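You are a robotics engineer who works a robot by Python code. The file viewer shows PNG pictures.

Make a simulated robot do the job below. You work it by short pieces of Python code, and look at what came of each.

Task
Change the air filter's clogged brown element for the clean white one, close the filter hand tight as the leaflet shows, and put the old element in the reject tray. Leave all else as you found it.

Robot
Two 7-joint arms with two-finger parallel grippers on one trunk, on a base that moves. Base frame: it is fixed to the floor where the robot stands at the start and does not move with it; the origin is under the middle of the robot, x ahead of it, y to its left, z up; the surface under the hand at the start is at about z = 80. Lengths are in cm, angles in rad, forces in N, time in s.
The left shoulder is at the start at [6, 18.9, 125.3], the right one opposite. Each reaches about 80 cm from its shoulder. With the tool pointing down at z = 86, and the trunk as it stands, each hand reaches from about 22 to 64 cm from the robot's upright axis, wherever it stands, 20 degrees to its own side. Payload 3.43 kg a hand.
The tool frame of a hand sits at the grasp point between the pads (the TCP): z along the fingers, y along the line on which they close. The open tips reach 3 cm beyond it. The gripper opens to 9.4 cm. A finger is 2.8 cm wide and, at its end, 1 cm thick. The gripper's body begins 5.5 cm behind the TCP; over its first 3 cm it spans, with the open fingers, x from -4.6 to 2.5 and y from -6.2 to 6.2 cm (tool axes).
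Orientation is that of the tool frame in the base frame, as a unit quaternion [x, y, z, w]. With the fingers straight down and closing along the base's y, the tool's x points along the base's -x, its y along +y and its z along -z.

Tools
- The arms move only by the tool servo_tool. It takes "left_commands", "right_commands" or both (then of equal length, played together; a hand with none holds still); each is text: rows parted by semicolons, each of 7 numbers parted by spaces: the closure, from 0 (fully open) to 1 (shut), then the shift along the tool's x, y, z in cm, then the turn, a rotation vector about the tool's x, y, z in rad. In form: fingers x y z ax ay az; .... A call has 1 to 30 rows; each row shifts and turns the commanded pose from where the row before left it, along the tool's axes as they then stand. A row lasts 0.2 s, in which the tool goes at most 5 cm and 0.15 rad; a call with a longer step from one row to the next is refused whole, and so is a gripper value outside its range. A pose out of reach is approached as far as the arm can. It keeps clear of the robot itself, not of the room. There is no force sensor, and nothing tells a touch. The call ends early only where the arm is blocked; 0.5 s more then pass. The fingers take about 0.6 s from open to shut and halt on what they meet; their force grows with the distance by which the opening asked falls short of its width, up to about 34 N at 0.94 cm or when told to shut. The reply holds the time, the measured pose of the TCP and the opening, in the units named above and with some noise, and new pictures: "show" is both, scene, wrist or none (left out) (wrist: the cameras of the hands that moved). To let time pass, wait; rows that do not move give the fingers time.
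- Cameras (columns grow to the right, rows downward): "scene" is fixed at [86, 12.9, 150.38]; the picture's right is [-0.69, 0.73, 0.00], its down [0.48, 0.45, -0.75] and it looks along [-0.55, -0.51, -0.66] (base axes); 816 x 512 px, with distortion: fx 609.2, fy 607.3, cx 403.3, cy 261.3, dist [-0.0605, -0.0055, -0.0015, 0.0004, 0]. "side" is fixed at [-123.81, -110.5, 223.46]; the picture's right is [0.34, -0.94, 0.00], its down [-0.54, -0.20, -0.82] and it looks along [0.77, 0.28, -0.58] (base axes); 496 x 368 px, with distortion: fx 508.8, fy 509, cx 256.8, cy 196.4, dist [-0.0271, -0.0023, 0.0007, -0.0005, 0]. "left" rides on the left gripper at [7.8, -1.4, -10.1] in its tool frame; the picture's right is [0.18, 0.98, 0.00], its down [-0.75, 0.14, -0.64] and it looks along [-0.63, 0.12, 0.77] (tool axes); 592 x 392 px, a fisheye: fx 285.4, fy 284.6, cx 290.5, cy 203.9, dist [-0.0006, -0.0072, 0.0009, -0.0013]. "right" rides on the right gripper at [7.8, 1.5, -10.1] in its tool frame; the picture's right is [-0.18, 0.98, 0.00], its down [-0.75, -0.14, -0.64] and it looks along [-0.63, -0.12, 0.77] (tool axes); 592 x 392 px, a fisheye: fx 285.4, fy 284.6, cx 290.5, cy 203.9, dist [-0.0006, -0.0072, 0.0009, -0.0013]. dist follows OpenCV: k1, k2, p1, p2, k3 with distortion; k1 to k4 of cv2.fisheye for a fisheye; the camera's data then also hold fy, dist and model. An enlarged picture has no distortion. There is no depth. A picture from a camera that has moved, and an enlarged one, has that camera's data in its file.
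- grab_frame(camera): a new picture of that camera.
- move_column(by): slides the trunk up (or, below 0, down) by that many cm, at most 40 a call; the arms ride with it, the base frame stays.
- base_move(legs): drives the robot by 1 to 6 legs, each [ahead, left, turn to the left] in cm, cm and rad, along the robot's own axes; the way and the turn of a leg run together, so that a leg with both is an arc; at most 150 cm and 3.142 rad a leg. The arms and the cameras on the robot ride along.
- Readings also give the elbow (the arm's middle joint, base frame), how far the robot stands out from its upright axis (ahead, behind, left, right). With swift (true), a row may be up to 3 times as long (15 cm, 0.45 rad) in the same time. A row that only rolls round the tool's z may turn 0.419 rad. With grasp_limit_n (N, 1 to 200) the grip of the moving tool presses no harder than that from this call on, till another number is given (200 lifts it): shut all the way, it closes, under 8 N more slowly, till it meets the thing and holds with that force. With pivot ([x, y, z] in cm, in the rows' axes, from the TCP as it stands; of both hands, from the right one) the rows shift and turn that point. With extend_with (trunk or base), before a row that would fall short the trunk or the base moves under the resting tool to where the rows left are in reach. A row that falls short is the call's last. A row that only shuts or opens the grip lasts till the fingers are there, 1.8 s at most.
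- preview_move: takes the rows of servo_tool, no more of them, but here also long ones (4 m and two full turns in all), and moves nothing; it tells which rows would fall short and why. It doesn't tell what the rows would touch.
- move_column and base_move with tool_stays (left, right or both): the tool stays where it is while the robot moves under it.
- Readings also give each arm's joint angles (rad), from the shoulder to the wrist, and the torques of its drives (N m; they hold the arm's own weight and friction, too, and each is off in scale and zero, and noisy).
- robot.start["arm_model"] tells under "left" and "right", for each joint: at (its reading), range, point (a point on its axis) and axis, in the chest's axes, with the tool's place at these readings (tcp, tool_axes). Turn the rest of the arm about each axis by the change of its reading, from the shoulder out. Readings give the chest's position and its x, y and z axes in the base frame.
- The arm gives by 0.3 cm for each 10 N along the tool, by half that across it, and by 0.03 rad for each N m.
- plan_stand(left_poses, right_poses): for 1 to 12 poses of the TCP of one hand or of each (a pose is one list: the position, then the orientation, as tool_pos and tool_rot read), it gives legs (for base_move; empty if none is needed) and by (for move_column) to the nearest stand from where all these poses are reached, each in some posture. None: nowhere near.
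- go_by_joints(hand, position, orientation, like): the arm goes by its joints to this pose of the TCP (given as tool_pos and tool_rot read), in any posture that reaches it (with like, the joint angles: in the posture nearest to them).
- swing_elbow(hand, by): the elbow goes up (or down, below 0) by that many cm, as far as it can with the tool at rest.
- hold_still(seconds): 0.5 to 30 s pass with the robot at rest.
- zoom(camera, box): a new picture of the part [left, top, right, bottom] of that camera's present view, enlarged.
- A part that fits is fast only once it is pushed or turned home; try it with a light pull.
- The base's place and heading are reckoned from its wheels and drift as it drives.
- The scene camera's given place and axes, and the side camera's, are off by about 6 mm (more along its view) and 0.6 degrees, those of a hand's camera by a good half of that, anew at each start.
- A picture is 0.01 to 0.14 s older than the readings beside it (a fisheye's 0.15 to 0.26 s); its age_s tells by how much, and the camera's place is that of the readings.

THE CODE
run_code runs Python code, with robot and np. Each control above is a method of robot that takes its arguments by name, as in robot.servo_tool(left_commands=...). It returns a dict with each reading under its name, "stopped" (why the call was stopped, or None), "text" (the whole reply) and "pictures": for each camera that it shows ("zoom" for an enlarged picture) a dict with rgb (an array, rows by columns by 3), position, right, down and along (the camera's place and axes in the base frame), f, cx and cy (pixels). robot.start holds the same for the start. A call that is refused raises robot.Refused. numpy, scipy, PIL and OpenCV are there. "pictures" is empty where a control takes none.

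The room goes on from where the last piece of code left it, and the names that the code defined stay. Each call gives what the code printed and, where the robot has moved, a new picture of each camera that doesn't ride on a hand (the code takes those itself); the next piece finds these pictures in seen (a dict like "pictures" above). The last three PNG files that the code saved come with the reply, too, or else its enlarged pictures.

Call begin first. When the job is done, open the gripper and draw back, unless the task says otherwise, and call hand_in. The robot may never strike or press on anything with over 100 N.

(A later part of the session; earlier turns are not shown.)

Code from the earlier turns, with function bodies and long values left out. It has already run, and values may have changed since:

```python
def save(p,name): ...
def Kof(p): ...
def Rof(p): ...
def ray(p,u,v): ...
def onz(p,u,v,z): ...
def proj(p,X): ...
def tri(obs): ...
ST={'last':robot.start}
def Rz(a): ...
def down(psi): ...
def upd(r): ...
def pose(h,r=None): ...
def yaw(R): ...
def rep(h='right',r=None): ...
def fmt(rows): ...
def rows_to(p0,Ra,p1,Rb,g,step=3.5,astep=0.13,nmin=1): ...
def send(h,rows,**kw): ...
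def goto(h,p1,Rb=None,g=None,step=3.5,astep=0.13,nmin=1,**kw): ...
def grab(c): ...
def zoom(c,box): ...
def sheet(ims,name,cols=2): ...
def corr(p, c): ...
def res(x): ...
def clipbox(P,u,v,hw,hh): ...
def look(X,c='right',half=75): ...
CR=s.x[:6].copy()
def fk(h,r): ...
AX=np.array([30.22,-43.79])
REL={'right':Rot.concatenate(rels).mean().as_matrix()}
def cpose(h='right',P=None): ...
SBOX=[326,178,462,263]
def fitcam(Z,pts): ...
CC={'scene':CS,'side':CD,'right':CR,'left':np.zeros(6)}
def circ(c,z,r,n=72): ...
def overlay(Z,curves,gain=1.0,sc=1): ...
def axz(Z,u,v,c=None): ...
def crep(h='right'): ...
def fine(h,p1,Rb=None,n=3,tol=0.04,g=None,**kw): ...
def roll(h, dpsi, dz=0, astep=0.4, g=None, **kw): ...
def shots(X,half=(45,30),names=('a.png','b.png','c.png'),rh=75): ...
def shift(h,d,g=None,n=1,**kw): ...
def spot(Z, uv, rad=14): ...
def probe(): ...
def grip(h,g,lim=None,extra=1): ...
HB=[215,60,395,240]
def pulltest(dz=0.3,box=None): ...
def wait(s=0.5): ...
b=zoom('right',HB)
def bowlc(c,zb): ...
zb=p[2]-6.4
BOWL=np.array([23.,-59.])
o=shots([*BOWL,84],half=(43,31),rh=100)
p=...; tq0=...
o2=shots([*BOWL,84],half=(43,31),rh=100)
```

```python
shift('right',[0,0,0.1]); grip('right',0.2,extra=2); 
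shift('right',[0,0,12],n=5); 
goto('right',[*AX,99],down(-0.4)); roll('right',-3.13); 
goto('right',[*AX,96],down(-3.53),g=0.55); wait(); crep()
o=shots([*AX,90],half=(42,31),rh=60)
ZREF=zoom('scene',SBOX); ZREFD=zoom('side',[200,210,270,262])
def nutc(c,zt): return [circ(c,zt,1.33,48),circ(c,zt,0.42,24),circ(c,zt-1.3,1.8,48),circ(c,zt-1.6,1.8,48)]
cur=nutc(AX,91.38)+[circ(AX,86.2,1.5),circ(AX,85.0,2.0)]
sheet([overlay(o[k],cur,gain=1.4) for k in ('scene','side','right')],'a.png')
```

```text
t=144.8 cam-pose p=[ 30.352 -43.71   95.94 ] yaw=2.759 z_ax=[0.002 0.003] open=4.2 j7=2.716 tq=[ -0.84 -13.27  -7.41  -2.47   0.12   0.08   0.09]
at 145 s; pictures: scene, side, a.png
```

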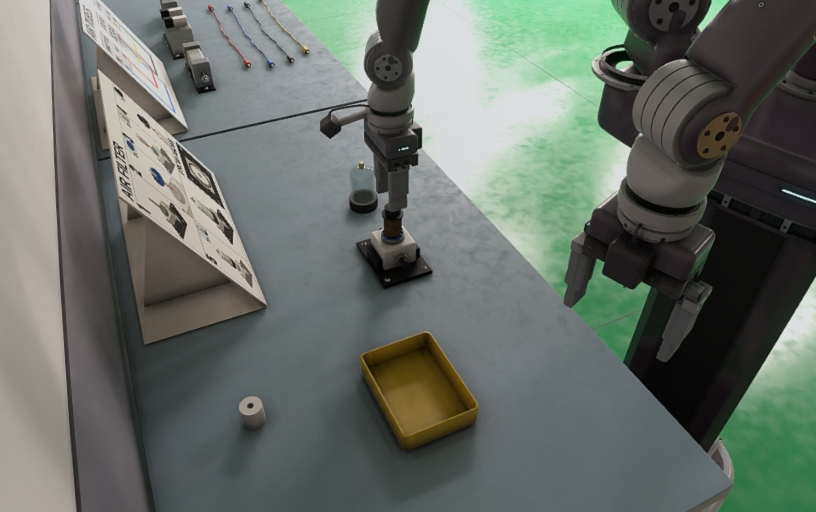

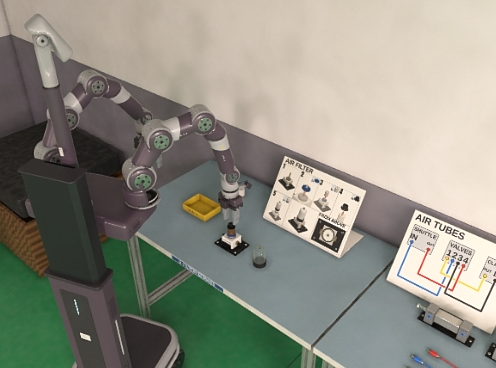

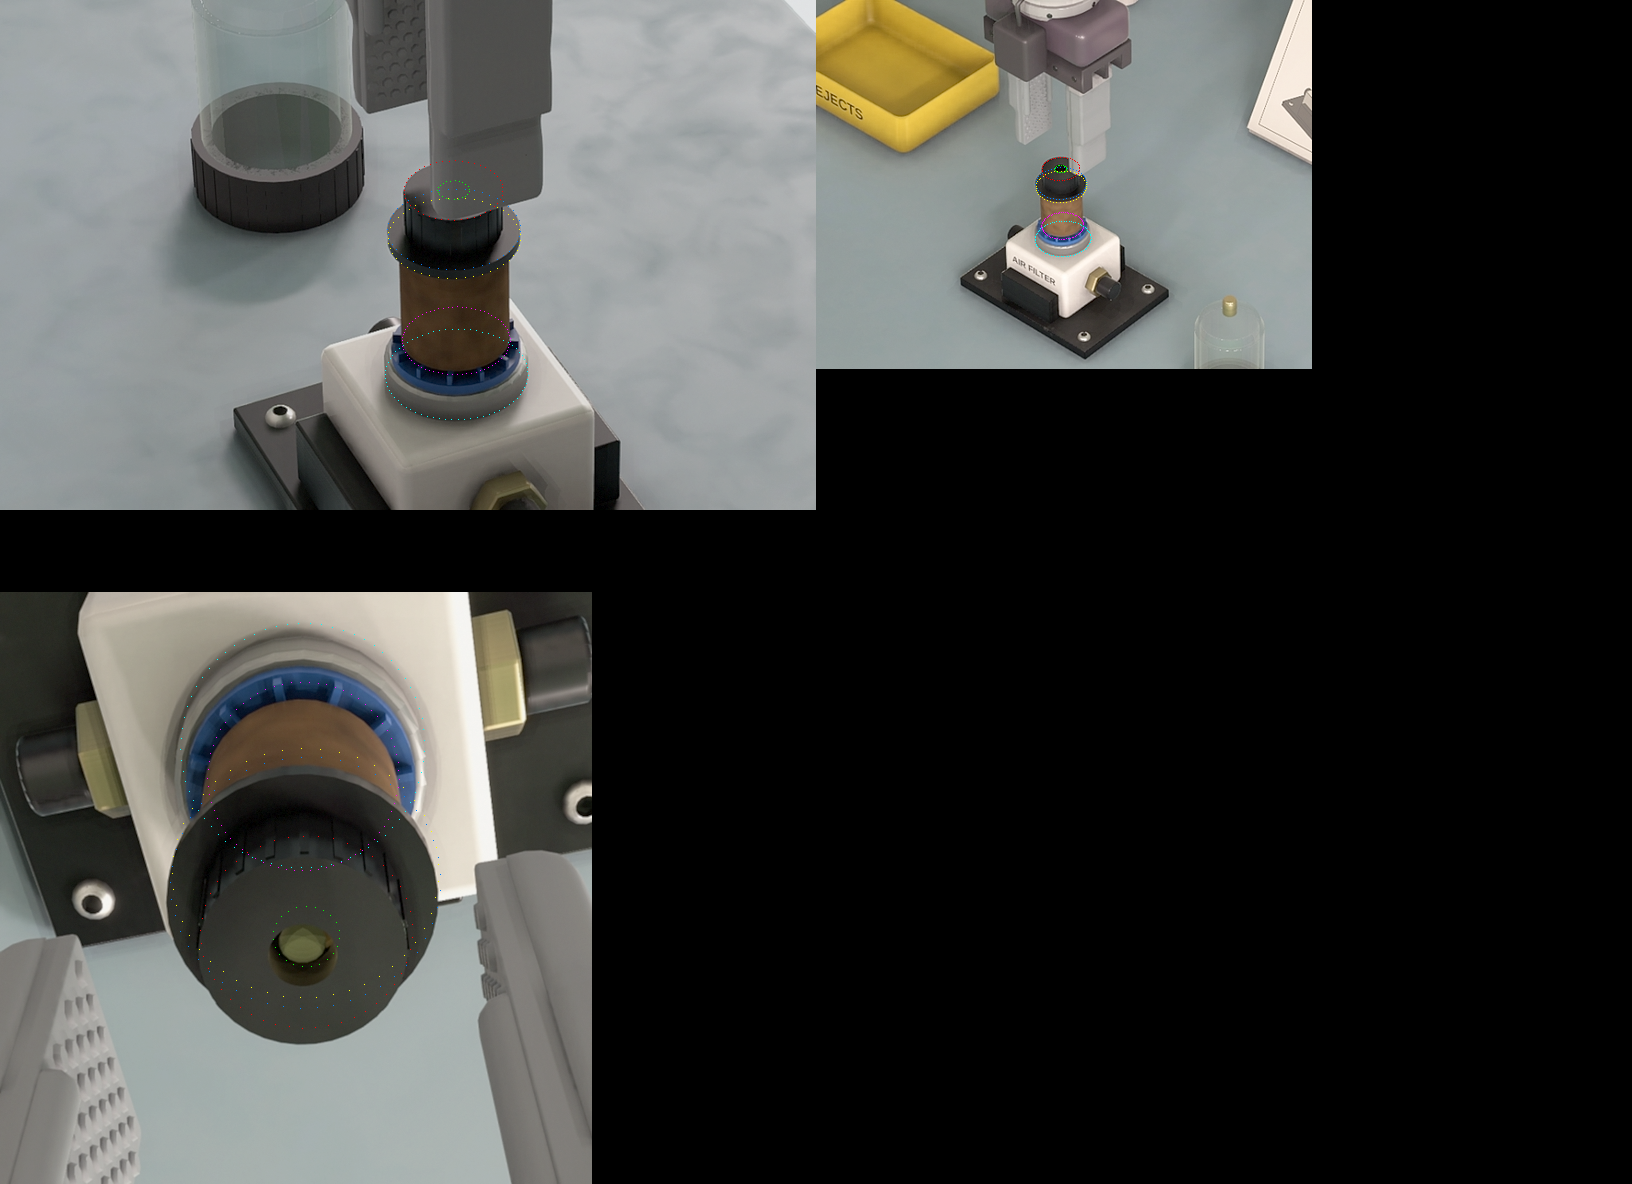

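```python
from scipy.ndimage import gaussian_filter, map_coordinates
from scipy.optimize import minimize
def grads(Z,sig):
    im=np.sqrt(Z['rgb'].astype(float)/255.)
    gx=np.stack([gaussian_filter(im[...,k],sig,order=(0,1)) for k in range(3)]);gy=np.stack([gaussian_filter(im[...,k],sig,order=(1,0)) for k in range(3)])
    return gx*sig,gy*sig
def cscore(Z,G,curves):
    s=0
    for c in curves:
        uv=proj(Z,c);t=np.gradient(uv,axis=0);n=np.c_[-t[:,1],t[:,0]];n/=np.linalg.norm(n,axis=1)[:,None]+1e-9
        d=0
        for k in range(3):
            a=map_coordinates(G[0][k],[uv[:,1],uv[:,0]],order=1);b=map_coordinates(G[1][k],[uv[:,1],uv[:,0]],order=1)
            d=d+(a*n[:,0]+b*n[:,1])**2
        s+=np.sum(np.tanh(np.sqrt(d)/0.06))
    return s
def efit(Zs,model,x0,sigs=(5,2.5,1.2),step=0.1,grid=None):
    x=np.array(x0,float)
    for j,sg in enumerate(sigs):
        Gs=[grads(Z,sg) for Z in Zs]
        f=lambda x:-sum(cscore(Z,G,model(x)) for Z,G in zip(Zs,Gs))
        if j==0 and grid:
            c=[x+np.r_[a,b,np.zeros(len(x)-2)] for a in np.linspace(-grid,grid,9) for b in np.linspace(-grid,grid,9)]
            x=min(c,key=f)
        st=step/(1+2*j)
        x=minimize(f,x,method='Nelder-Mead',options=dict(initial_simplex=np.vstack([x,x+st*np.eye(len(x))]),xatol=0.003,fatol=0.01)).x
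    return x
def nutm(c,zt): return [circ(c,zt,1.31,60),circ(c,zt,0.42,24),circ(c,zt-1.3,1.8,60)]
def totool(h,P,X):
    p,R=cpose(h,P); return R.T@(np.array(X)-p)
ims=[];T=[]
for i in range(5):
    if i: roll('right',1.3)
    wait(); P,Z=look([*AX,90],'right',60); q=corr(Z,CR)
    x=efit([q],lambda x:nutm(x,91.38),AX,grid=0.4)
    t=totool('right',P,[*x,91.38]); p,R=cpose('right',P); T.append((yaw(R),*t))
    print(x,t,p,pose('right')[0],round(yaw(R),3),R[:2,2]); ims.append(overlay(q,nutm(x,91.38),gain=1.4))
T=np.array(T)
sheet(ims,'a.png',cols=3)
```

```text
[ 30.053 -43.625] [-0.321  0.042  4.552] [ 30.36  -43.718  95.932] [ 30.31 -43.73  95.82] 2.759 [0.001 0.003]
[ 30.132 -43.847] [-0.168 -0.165  4.564] [ 30.37  -43.817  95.944] [ 30.36 -43.83  95.71] -2.229 [-0.001  0.   ]
[ 30.251 -43.79 ] [ 0.057 -0.129  4.669] [ 30.407 -43.764  96.048] [ 30.43 -43.87  95.77] -0.931 [-0.004  0.001]
[ 30.337 -43.811] [0.05  0.197 4.579] [ 30.452 -43.991  95.959] [ 30.5  -43.95  95.99] 0.368 [0.001 0.003]
[ 30.287 -43.643] [-0.298  0.195  4.563] [ 30.527 -43.934  95.941] [ 30.39 -43.89  95.93] 1.67 [-0.004  0.003]
at 152 s; pictures: scene, side, a.png
```

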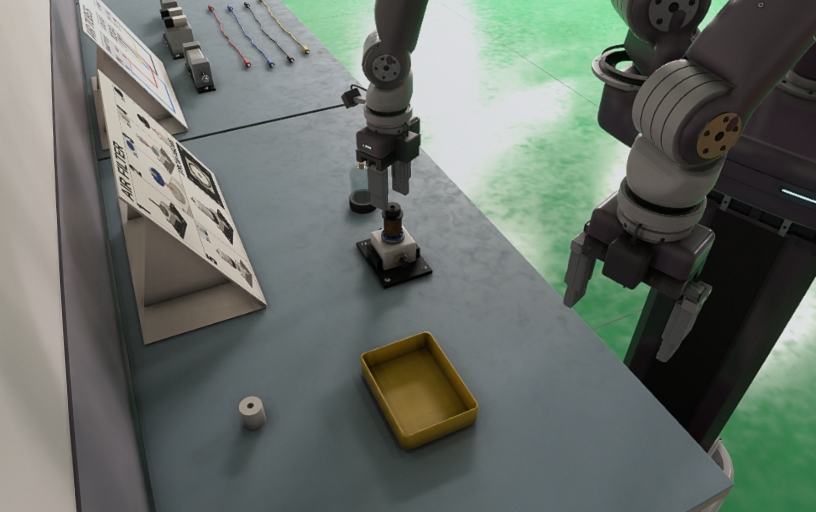

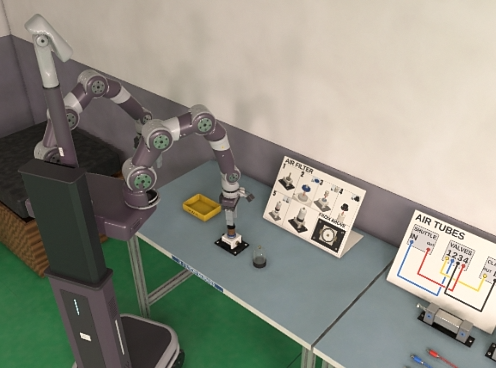

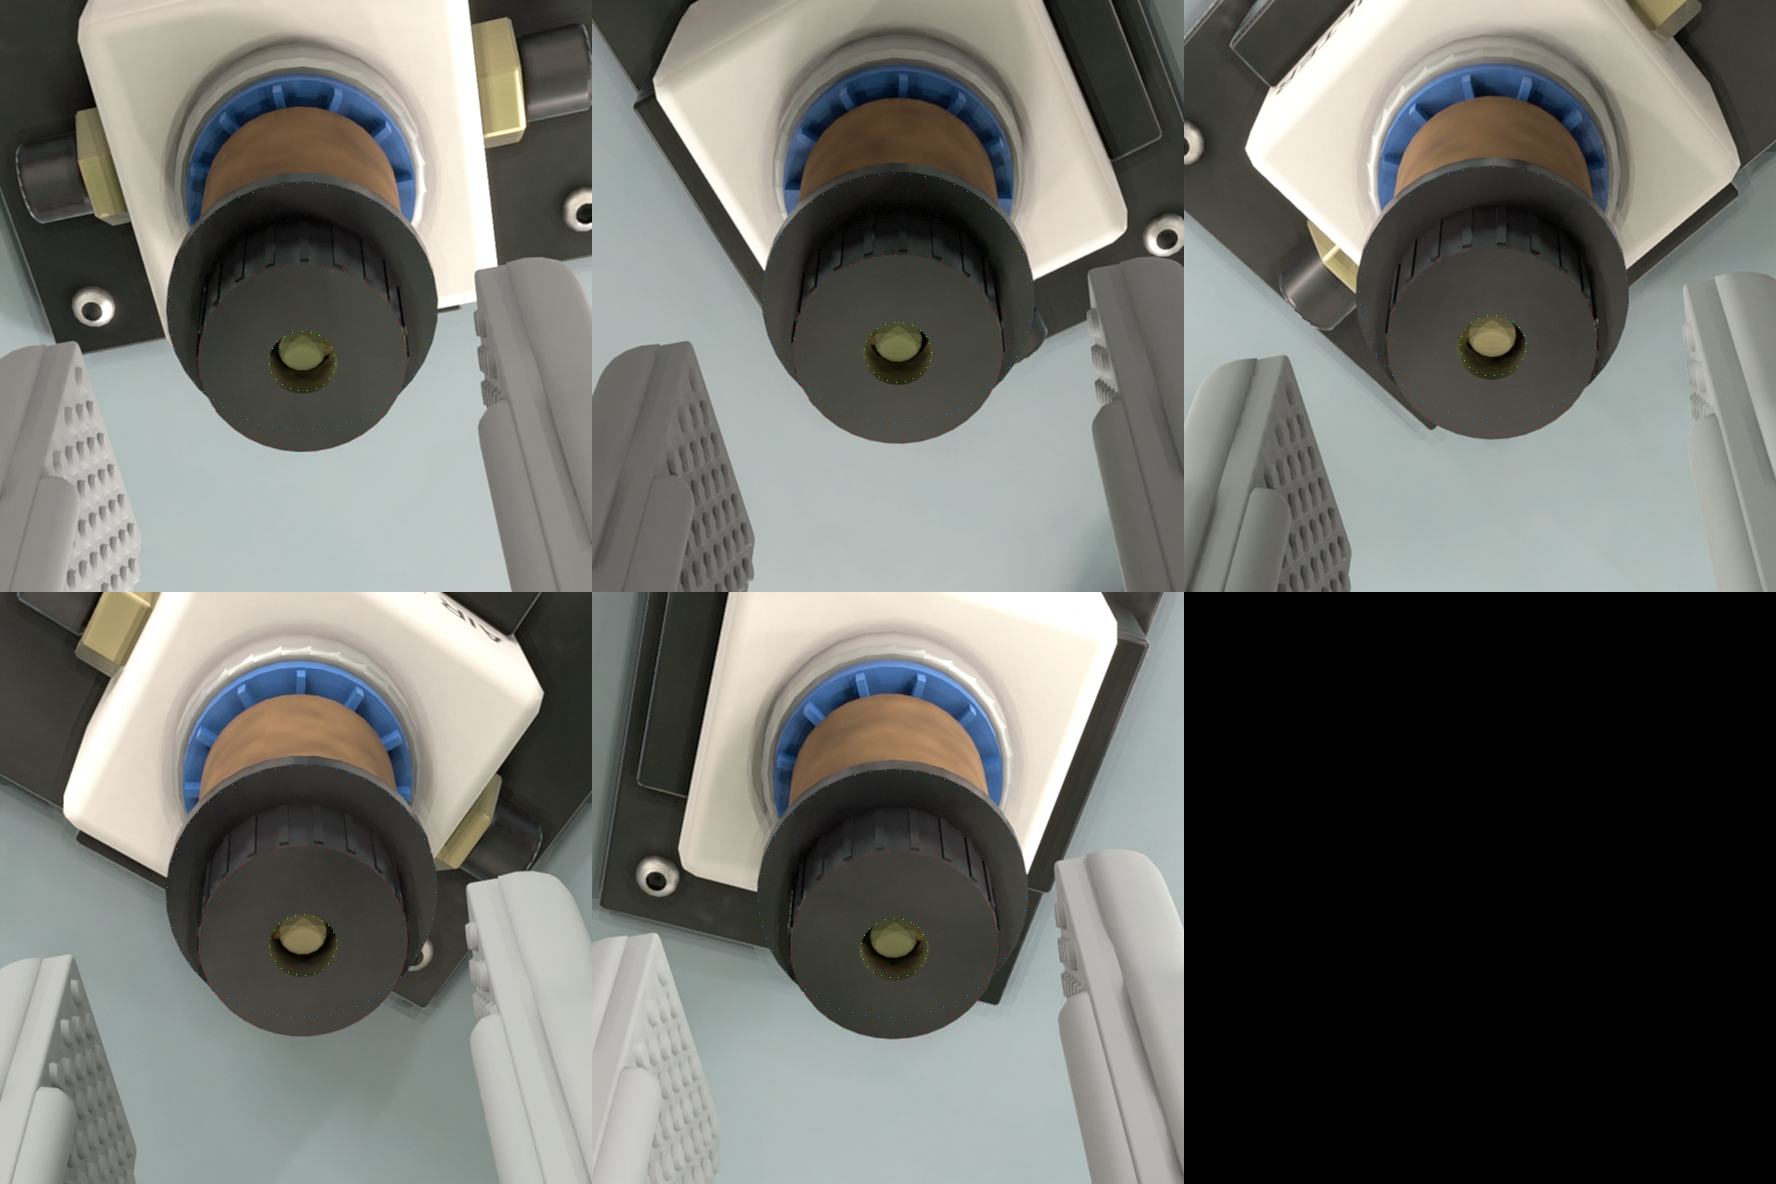

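```python
CR=CR.copy(); CR[:3]+=REL['right'].T@np.array([0.13,-0.025,0]); CC['right']=CR
def nutoff(zt=91.38,c0=None,show=None):
    c0=AX if c0 is None else c0
    wait(); P,Z=look([*c0,zt-1.2],'right',60); q=corr(Z,CR)
    x=efit([q],lambda x:nutm(x,zt),c0,grid=0.4)
    p,R=cpose('right',P); t=R.T@(np.r_[x,zt]-p); d=R@np.r_[t[:2],0]
    print('nut in tool',t,'world off',d[:2],'p',p,'yaw',round(yaw(R),3))
    return d,overlay(q,nutm(x,zt),gain=1.4)
shift('right',[-0.2,0.06,0]); roll('right',-5.2)
d,im=nutoff()
shift('right',[d[0],d[1],93.45-95.92],n=3)
d,im=nutoff()
o=shots([*AX,90],half=(42,31),rh=60)
sheet([im,o['scene'],o['side']],'a.png')
```

```text
nut in tool [ 0.099 -0.091  4.534] world off [0.126 0.047] p [ 30.125 -43.674  95.914] yaw 2.752
nut in tool [-0.065 -0.039  2.204] world off [-0.045  0.061] p [ 30.225 -43.805  93.584] yaw 2.752
at 158 s; pictures: scene, side, a.png
```

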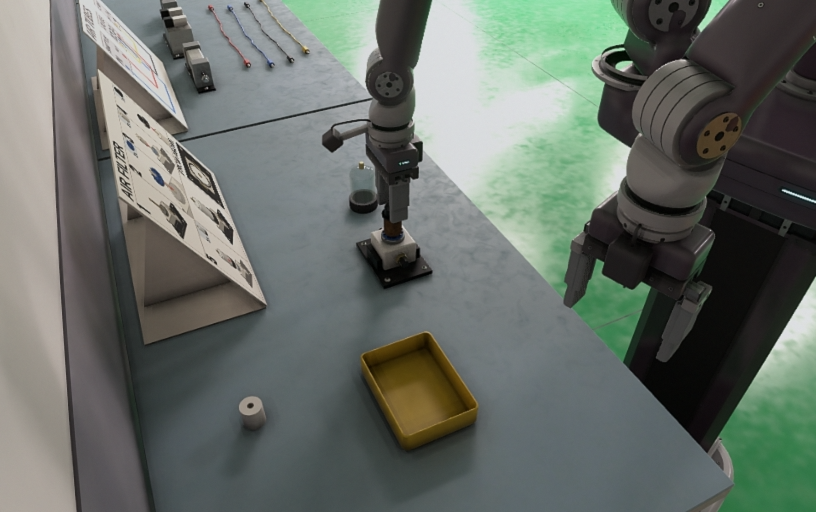

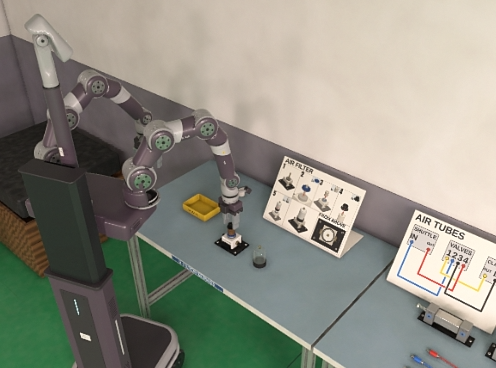

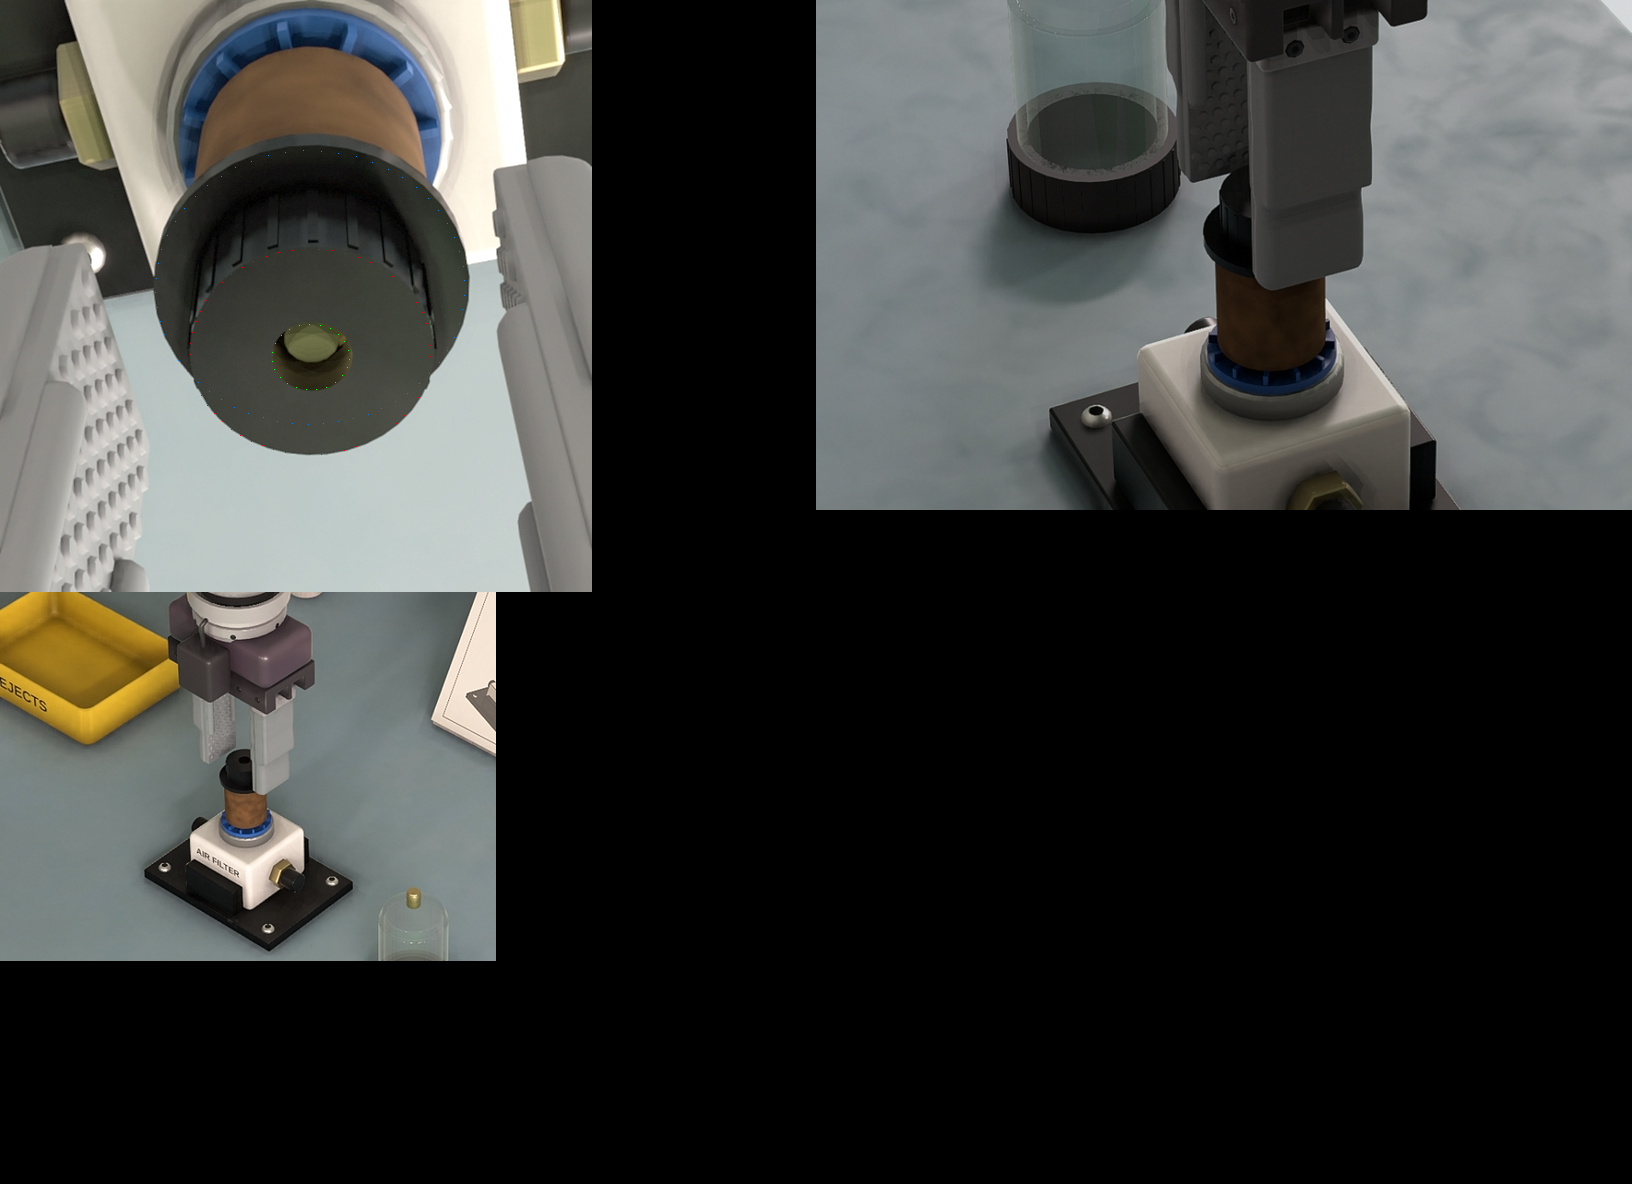

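```python
def tips(p,R,op,z=3.0):
    out=[]
    for s in(-1,1):
        c=np.array([[-1.4,op/2],[1.4,op/2],[1.4,op/2+1],[-1.4,op/2+1],[-1.4,op/2]])*[1,s]
        pts=np.vstack([np.linspace(c[i],c[i+1],12) for i in range(4)])
        out.append(p+np.c_[pts,np.full(len(pts),z)]@R.T)
    return out
p,R=cpose(); print(p,pose('right')[0],fk('right',ST['last'])[0])
pp=np.r_[AX-d[:2],93.5]
sheet([overlay(o[k],tips(pp,R,4.2),gain=1.6,sc=2)[a:b,c:e] for k,(a,b,c,e) in dict(scene=(100,800,600,1300),side=(200,600,300,700),right=(200,900,0,1184)).items()],'a.png')
```

```text
[ 30.225 -43.805  93.584] [ 30.21 -43.65  93.59] [ 30.13  -43.539  93.684]
at 158 s; pictures: none, as the robot has not moved
```

View /workdir/runs/start0/a.png

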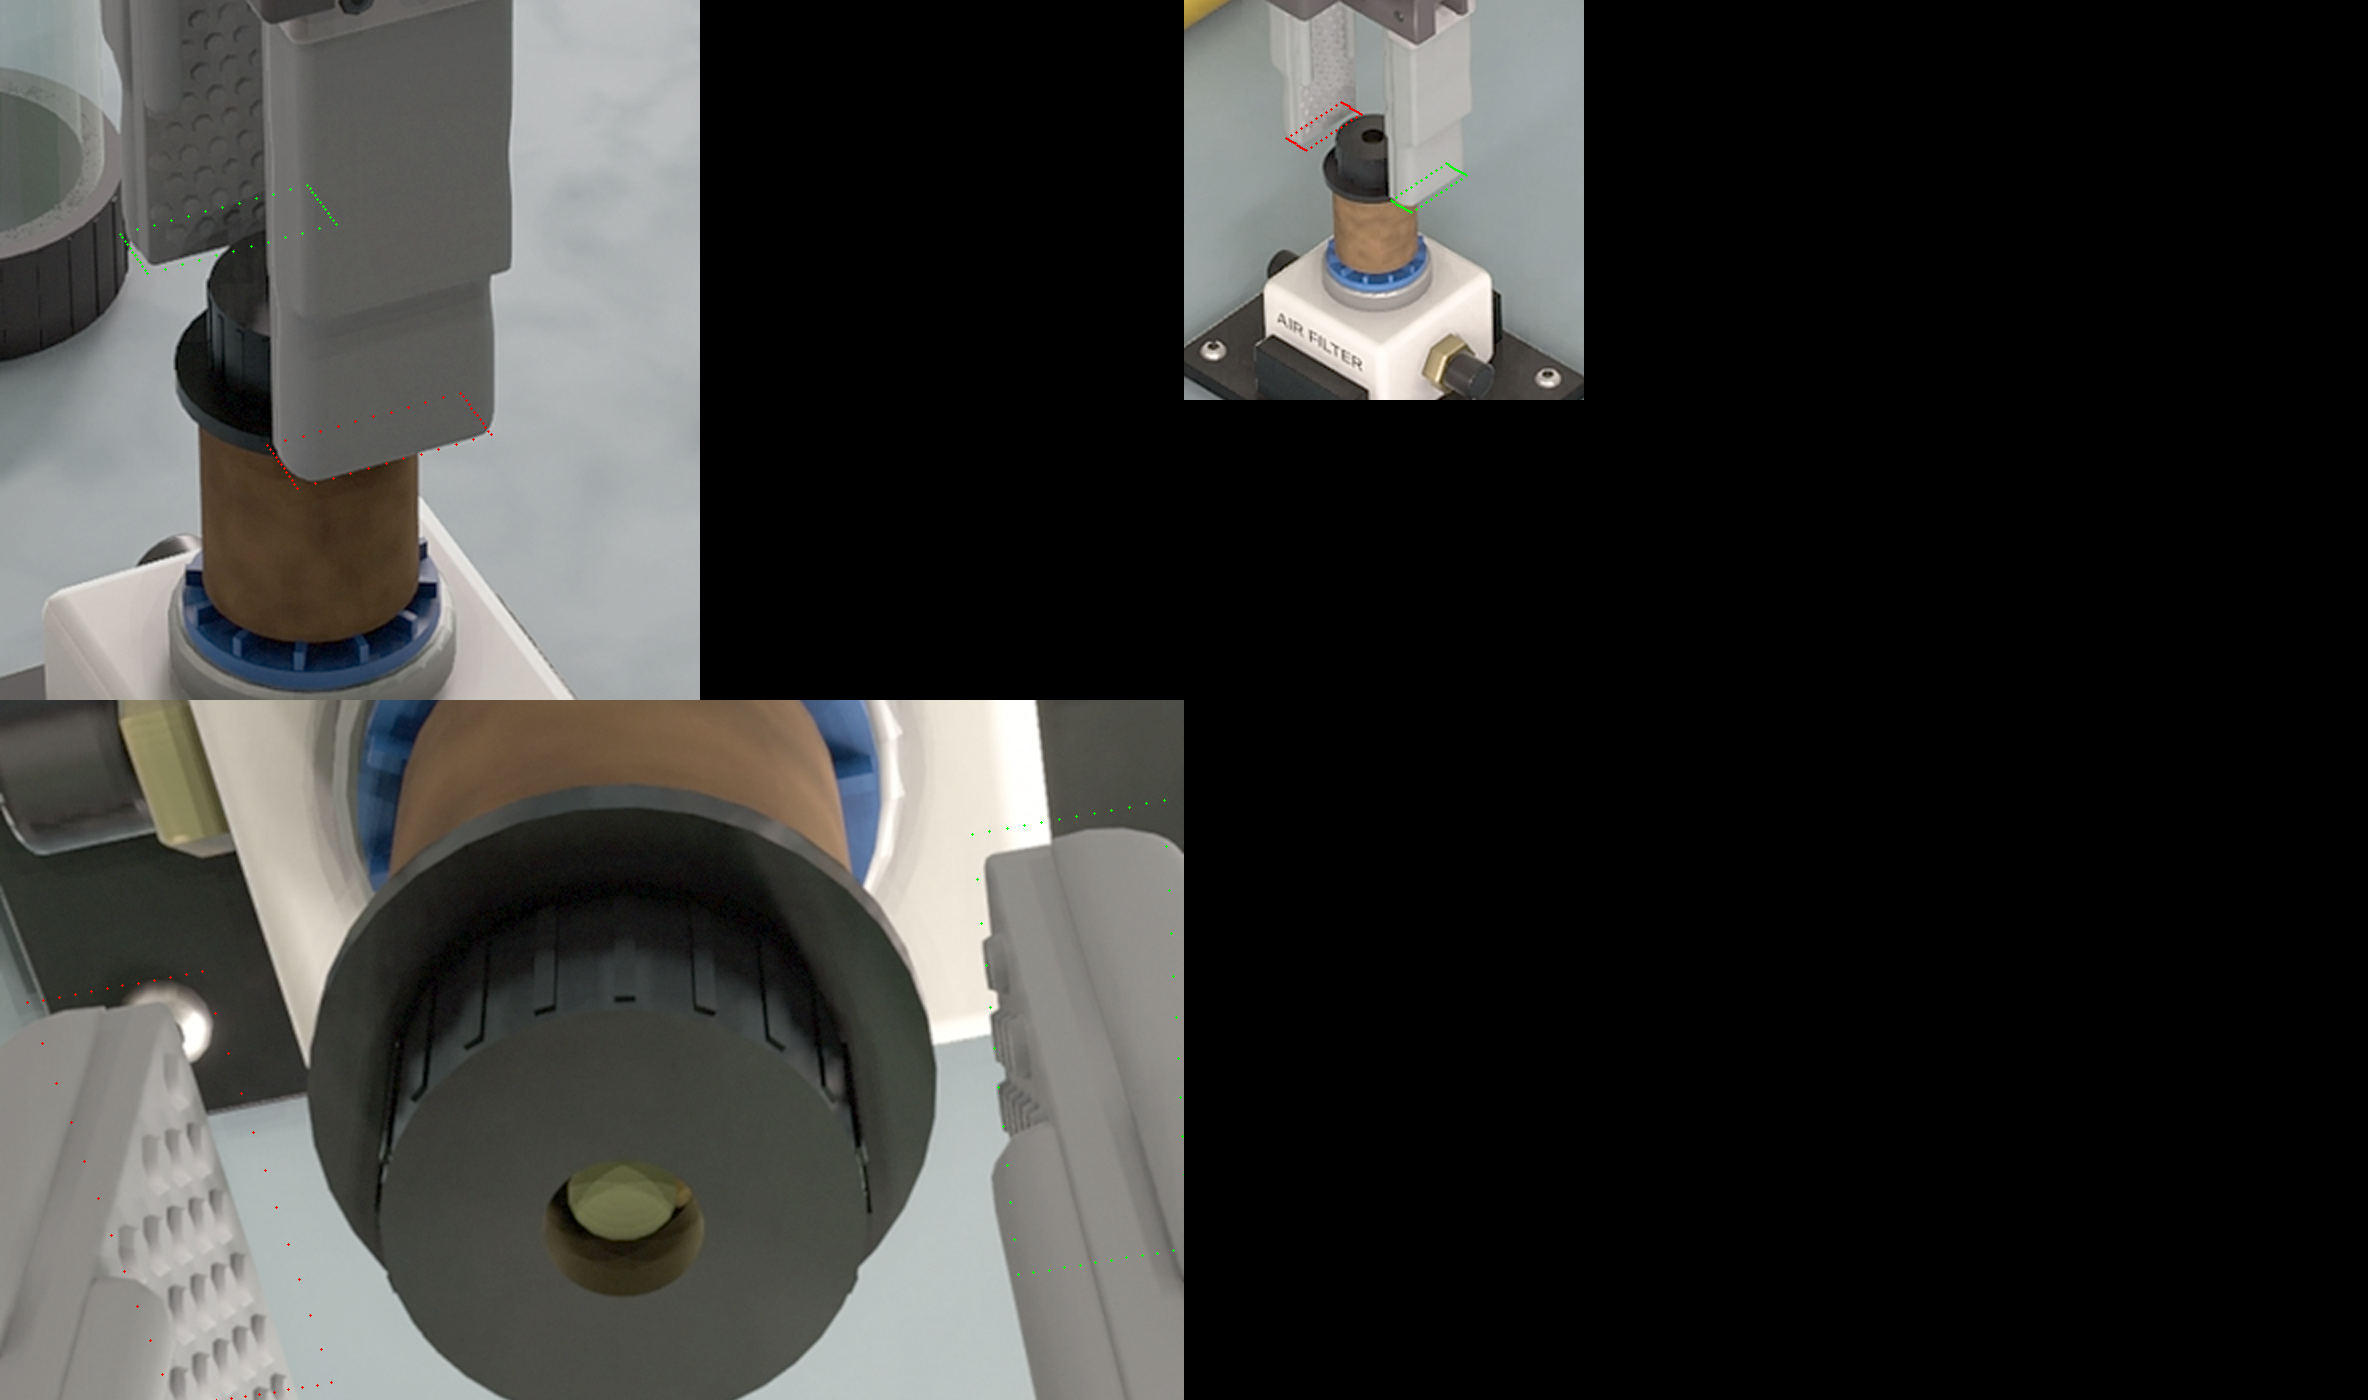

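```python
shift('right',[-0.02,0.03,-0.25]); grip('right',0.66); grip('right',1.0); wait(); crep()
NB=[245,95,365,215]
N0=zoom('right',NB)
NT=0
for i in range(5):
    roll('right',0.1); crep(); NT+=0.1
wait(); N1=zoom('right',NB)
sheet([N0,N1],'a.png')
```

```text
t=160.3 cam-pose p=[ 30.313 -43.821  93.345] yaw=2.751 z_ax=[-0.002  0.003] open=2.46 j7=2.731 tq=[ -1.08 -13.58  -6.66  -1.37   0.16   0.05  -0.05]
t=160.9 cam-pose p=[ 30.163 -43.679  93.351] yaw=2.848 z_ax=[-0.003  0.002] open=2.46 j7=2.635 tq=[ -1.41 -13.22  -5.65  -1.06  -0.01   0.46  -0.01]
t=161.5 cam-pose p=[ 30.321 -43.775  93.285] yaw=2.952 z_ax=[-0.002  0.003] open=2.46 j7=2.534 tq=[ -0.65 -12.73  -5.75  -1.16   0.1    0.55  -0.03]
t=162.0 cam-pose p=[ 30.316 -43.719  93.301] yaw=3.050 z_ax=[-0.002  0.003] open=2.46 j7=2.436 tq=[ -0.91 -12.14  -5.68  -0.79  -0.05   0.53   0.02]
t=162.5 cam-pose p=[ 30.355 -43.72   93.228] yaw=-3.133 z_ax=[-0.003  0.002] open=2.46 j7=2.339 tq=[ -0.36 -12.4   -5.76  -0.97   0.1    0.62  -0.02]
t=163.0 cam-pose p=[ 30.179 -43.739  93.253] yaw=-3.032 z_ax=[-0.003  0.002] open=2.46 j7=2.241 tq=[ -0.75 -12.96  -5.41  -0.54   0.     0.44  -0.04]
at 163 s; pictures: scene, side, a.png
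```

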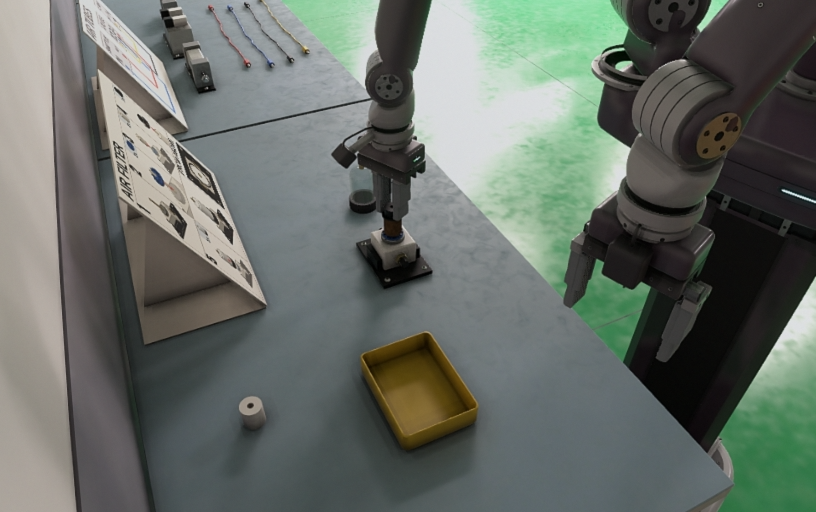

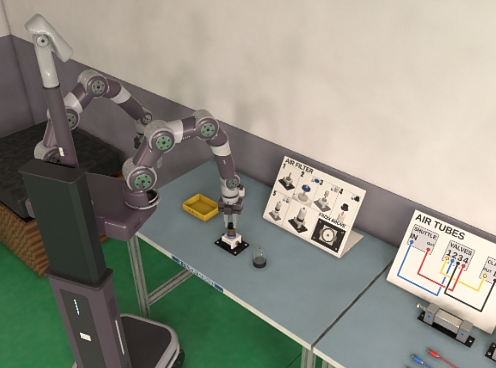

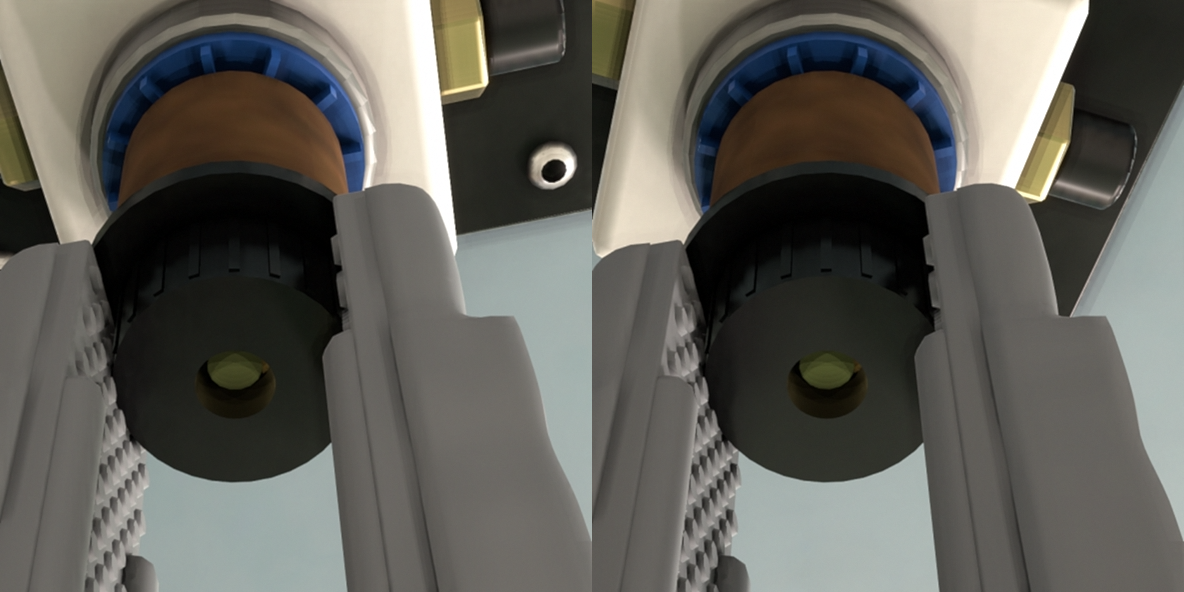

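```python
shift('right',[0,0,0.2])
for i in range(6):
    roll('right',0.84,dz=0.02); crep(); NT+=0.84
wait(); N1=zoom('right',NB)
o=shots([*AX,90],half=(42,31),rh=60)
sheet([N1,o['scene']],'a.png')
```

```text
t=165.4 cam-pose p=[ 30.359 -43.68   93.224] yaw=-2.191 z_ax=[-0.003 -0.002] open=2.46 j7=1.412 tq=[ -0.81 -16.69  -9.15  -3.49   0.14  -0.35   0.05]
t=166.9 cam-pose p=[ 30.187 -43.709  93.212] yaw=-1.349 z_ax=[-0.002 -0.003] open=2.46 j7=0.569 tq=[ -0.68 -15.42  -9.21  -3.23   0.08  -0.44   0.07]
t=168.4 cam-pose p=[ 30.139 -43.742  93.347] yaw=-0.508 z_ax=[-0.002 -0.002] open=2.46 j7=-0.276 tq=[ -0.98 -16.27  -9.92  -4.32   0.06  -0.78   0.07]
t=169.9 cam-pose p=[ 30.139 -43.738  93.311] yaw=0.328 z_ax=[-0.002 -0.006] open=2.46 j7=-1.098 tq=[ -2.19 -16.19  -9.03  -2.99   0.27  -0.39   0.03]
t=171.5 cam-pose p=[ 30.196 -43.77   93.399] yaw=1.174 z_ax=[ 0.001 -0.002] open=2.46 j7=-1.969 tq=[ -2.36 -15.75  -8.85  -3.69   0.21  -0.43   0.01]
t=173.0 cam-pose p=[ 30.254 -43.782  93.346] yaw=2.015 z_ax=[0.002 0.001] open=2.46 j7=-2.82 tq=[ -2.48 -15.26  -8.32  -2.82   0.28  -0.1    0.01]
at 173 s; pictures: scene, side, a.png
```

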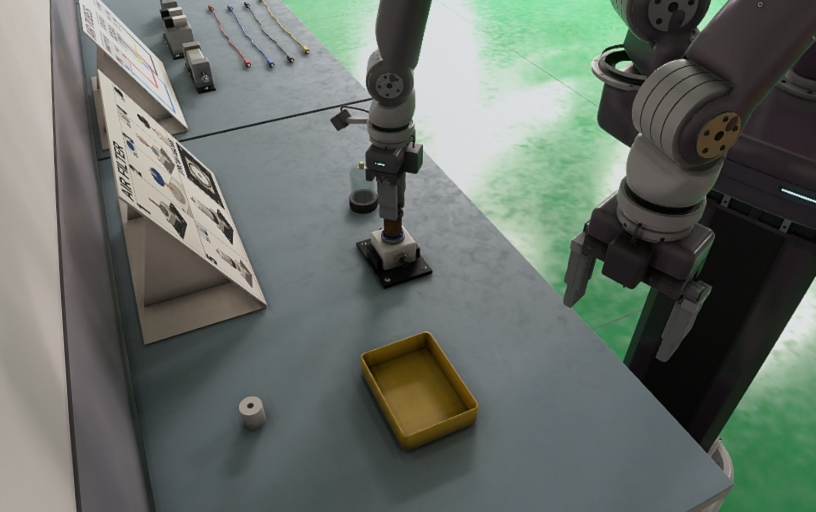

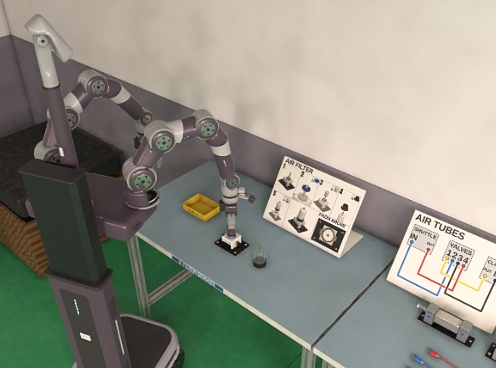

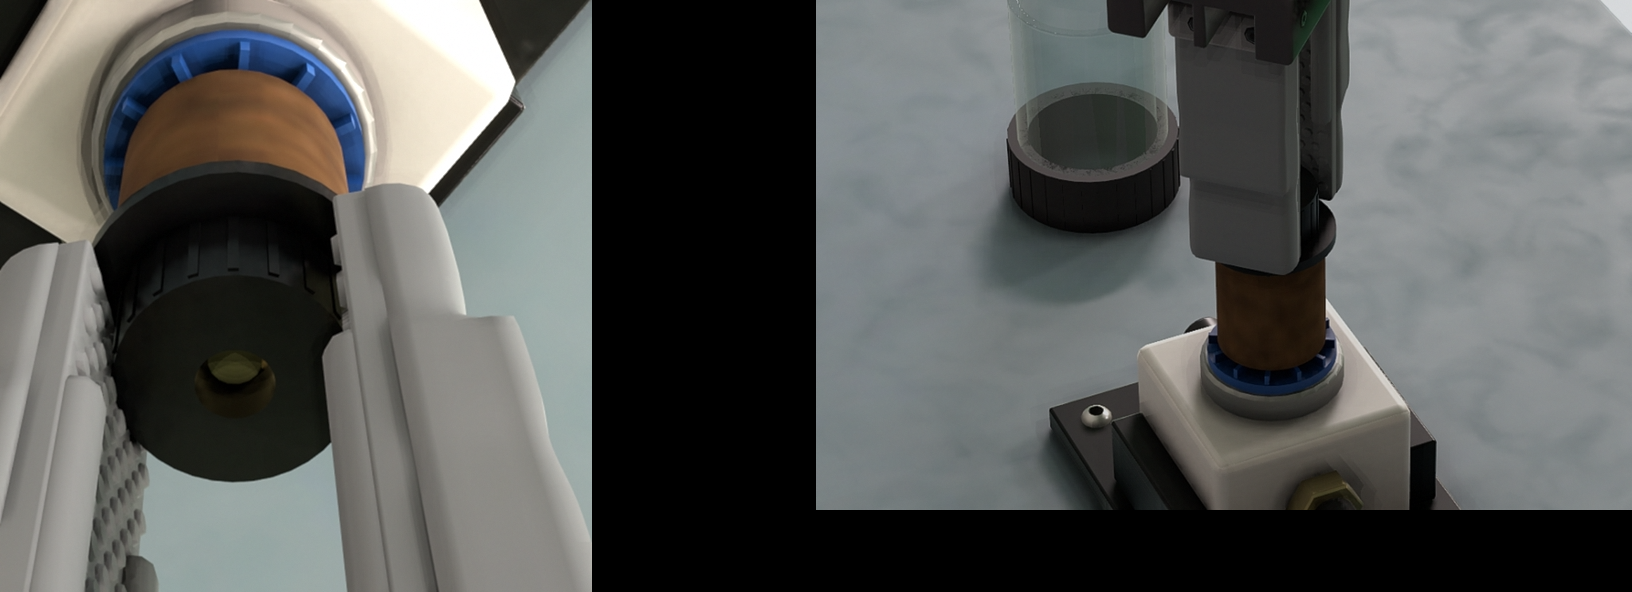

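```python
def nstroke():
    global NT
    shift('right',[0,0,-0.22]); grip('right',0.6)
    roll('right',-5.54)
    zt=91.38+NT*0.1/6.283
    d,im=nutoff(zt)
    p,_=cpose(); zz=(p[2]+pose('right')[0][2])/2
    shift('right',[d[0]*0.7,d[1]*0.7,0.7*(zt+1.92-zz)])
    grip('right',1.0); crep()
    shift('right',[0,0,0.22])
    for i in range(7):
        roll('right',5.54/7,dz=0.014); crep(); NT+=5.54/7
    wait(); print('NT',NT); return zoom('right',NB)
a=nstroke(); 
o=shots([*AX,90],half=(42,31),rh=60)
b=nstroke()
o2=shots([*AX,90],half=(42,31),rh=60)
sheet([a,o['scene'],b,o2['scene']],'a.png')
```

```text
nut in tool [-0.098 -0.023  1.739] world off [-0.082  0.058] p [ 30.282 -43.8    93.207] yaw 2.752
t=179.6 cam-pose p=[ 30.235 -43.796  93.345] yaw=2.752 z_ax=[-0.003  0.003] open=2.5 j7=2.735 tq=[ -1.48 -13.24  -6.86  -1.35   0.3    0.36   0.07]
t=181.7 cam-pose p=[ 30.262 -43.786  93.259] yaw=-2.740 z_ax=[-0.003  0.001] open=2.5 j7=1.951 tq=[ -0.65 -16.7   -8.74  -3.17   0.    -0.03   0.07]
t=183.2 cam-pose p=[ 30.214 -43.71   93.414] yaw=-1.943 z_ax=[-0.002 -0.002] open=2.5 j7=1.169 tq=[ -1.58 -15.96  -8.17  -2.61   0.2    0.02   0.02]
t=184.7 cam-pose p=[ 30.173 -43.869  93.328] yaw=-1.152 z_ax=[-0.002 -0.003] open=2.5 j7=0.372 tq=[ -1.81 -16.17  -8.12  -2.15   0.28   0.06   0.07]
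t=186.3 cam-pose p=[ 30.186 -43.989  93.368] yaw=-0.360 z_ax=[ 0.003 -0.004] open=2.5 j7=-0.438 tq=[ -1.04 -15.48  -7.39  -1.59   0.06   0.38   0.05]
t=187.8 cam-pose p=[ 30.31  -43.791  93.452] yaw=0.429 z_ax=[0.003 0.001] open=2.5 j7=-1.239 tq=[ -0.8  -15.37  -7.17  -1.4    0.01   0.44   0.06]
t=189.3 cam-pose p=[ 30.184 -43.824  93.481] yaw=1.219 z_ax=[0.002 0.002] open=2.5 j7=-2.033 tq=[ -0.62 -15.32  -7.41  -1.24   0.11   0.44  -0.02]
t=190.9 cam-pose p=[ 30.262 -43.676  93.408] yaw=2.009 z_ax=[0.001 0.004] open=2.5 j7=-2.819 tq=[ -1.04 -14.27  -7.68  -2.08   0.06   0.42   0.08]
NT 11.080000000000002
nut in tool [ 0.038 -0.017  1.705] world off [0.042 0.001] p [ 30.198 -43.776  93.262] yaw 2.753
t=197.8 cam-pose p=[ 30.245 -43.766  93.582] yaw=2.754 z_ax=[-0.     0.005] open=2.41 j7=2.721 tq=[ -0.81 -13.68  -6.68  -1.51   0.16   0.22   0.02]
t=200.0 cam-pose p=[ 30.218 -43.836  93.491] yaw=-2.733 z_ax=[-0.003  0.002] open=2.41 j7=1.941 tq=[ -0.5  -16.33  -7.84  -1.58   0.1    0.33   0.02]
t=201.6 cam-pose p=[ 30.087 -43.69   93.475] yaw=-1.945 z_ax=[-0.004  0.   ] open=2.41 j7=1.161 tq=[ -0.88 -16.17  -8.33  -2.8    0.03  -0.21   0.03]
t=203.1 cam-pose p=[ 30.186 -43.658  93.527] yaw=-1.156 z_ax=[-0.004 -0.002] open=2.41 j7=0.38 tq=[ -1.74 -17.61  -9.98  -4.02   0.12  -0.18   0.05]
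t=204.6 cam-pose p=[ 30.115 -43.717  93.478] yaw=-0.360 z_ax=[-0.002 -0.003] open=2.41 j7=-0.419 tq=[ -2.07 -16.4   -9.34  -3.78   0.16  -0.35   0.06]
t=206.1 cam-pose p=[ 30.107 -43.818  93.524] yaw=0.433 z_ax=[-0.004 -0.003] open=2.41 j7=-1.203 tq=[ -2.93 -16.73  -9.49  -3.67   0.43  -0.59   0.06]
t=207.6 cam-pose p=[ 30.136 -43.745  93.573] yaw=1.224 z_ax=[ 0.    -0.006] open=2.41 j7=-2.0 tq=[ -3.2  -16.56  -8.12  -2.67   0.33  -0.16   0.11]
t=209.1 cam-pose p=[ 30.22  -43.86   93.472] yaw=2.015 z_ax=[ 0.004 -0.005] open=2.41 j7=-2.805 tq=[ -2.02 -15.26  -7.81  -1.89   0.26   0.31   0.02]
NT 16.620000000000005
at 210 s; pictures: scene, side, a.png
```

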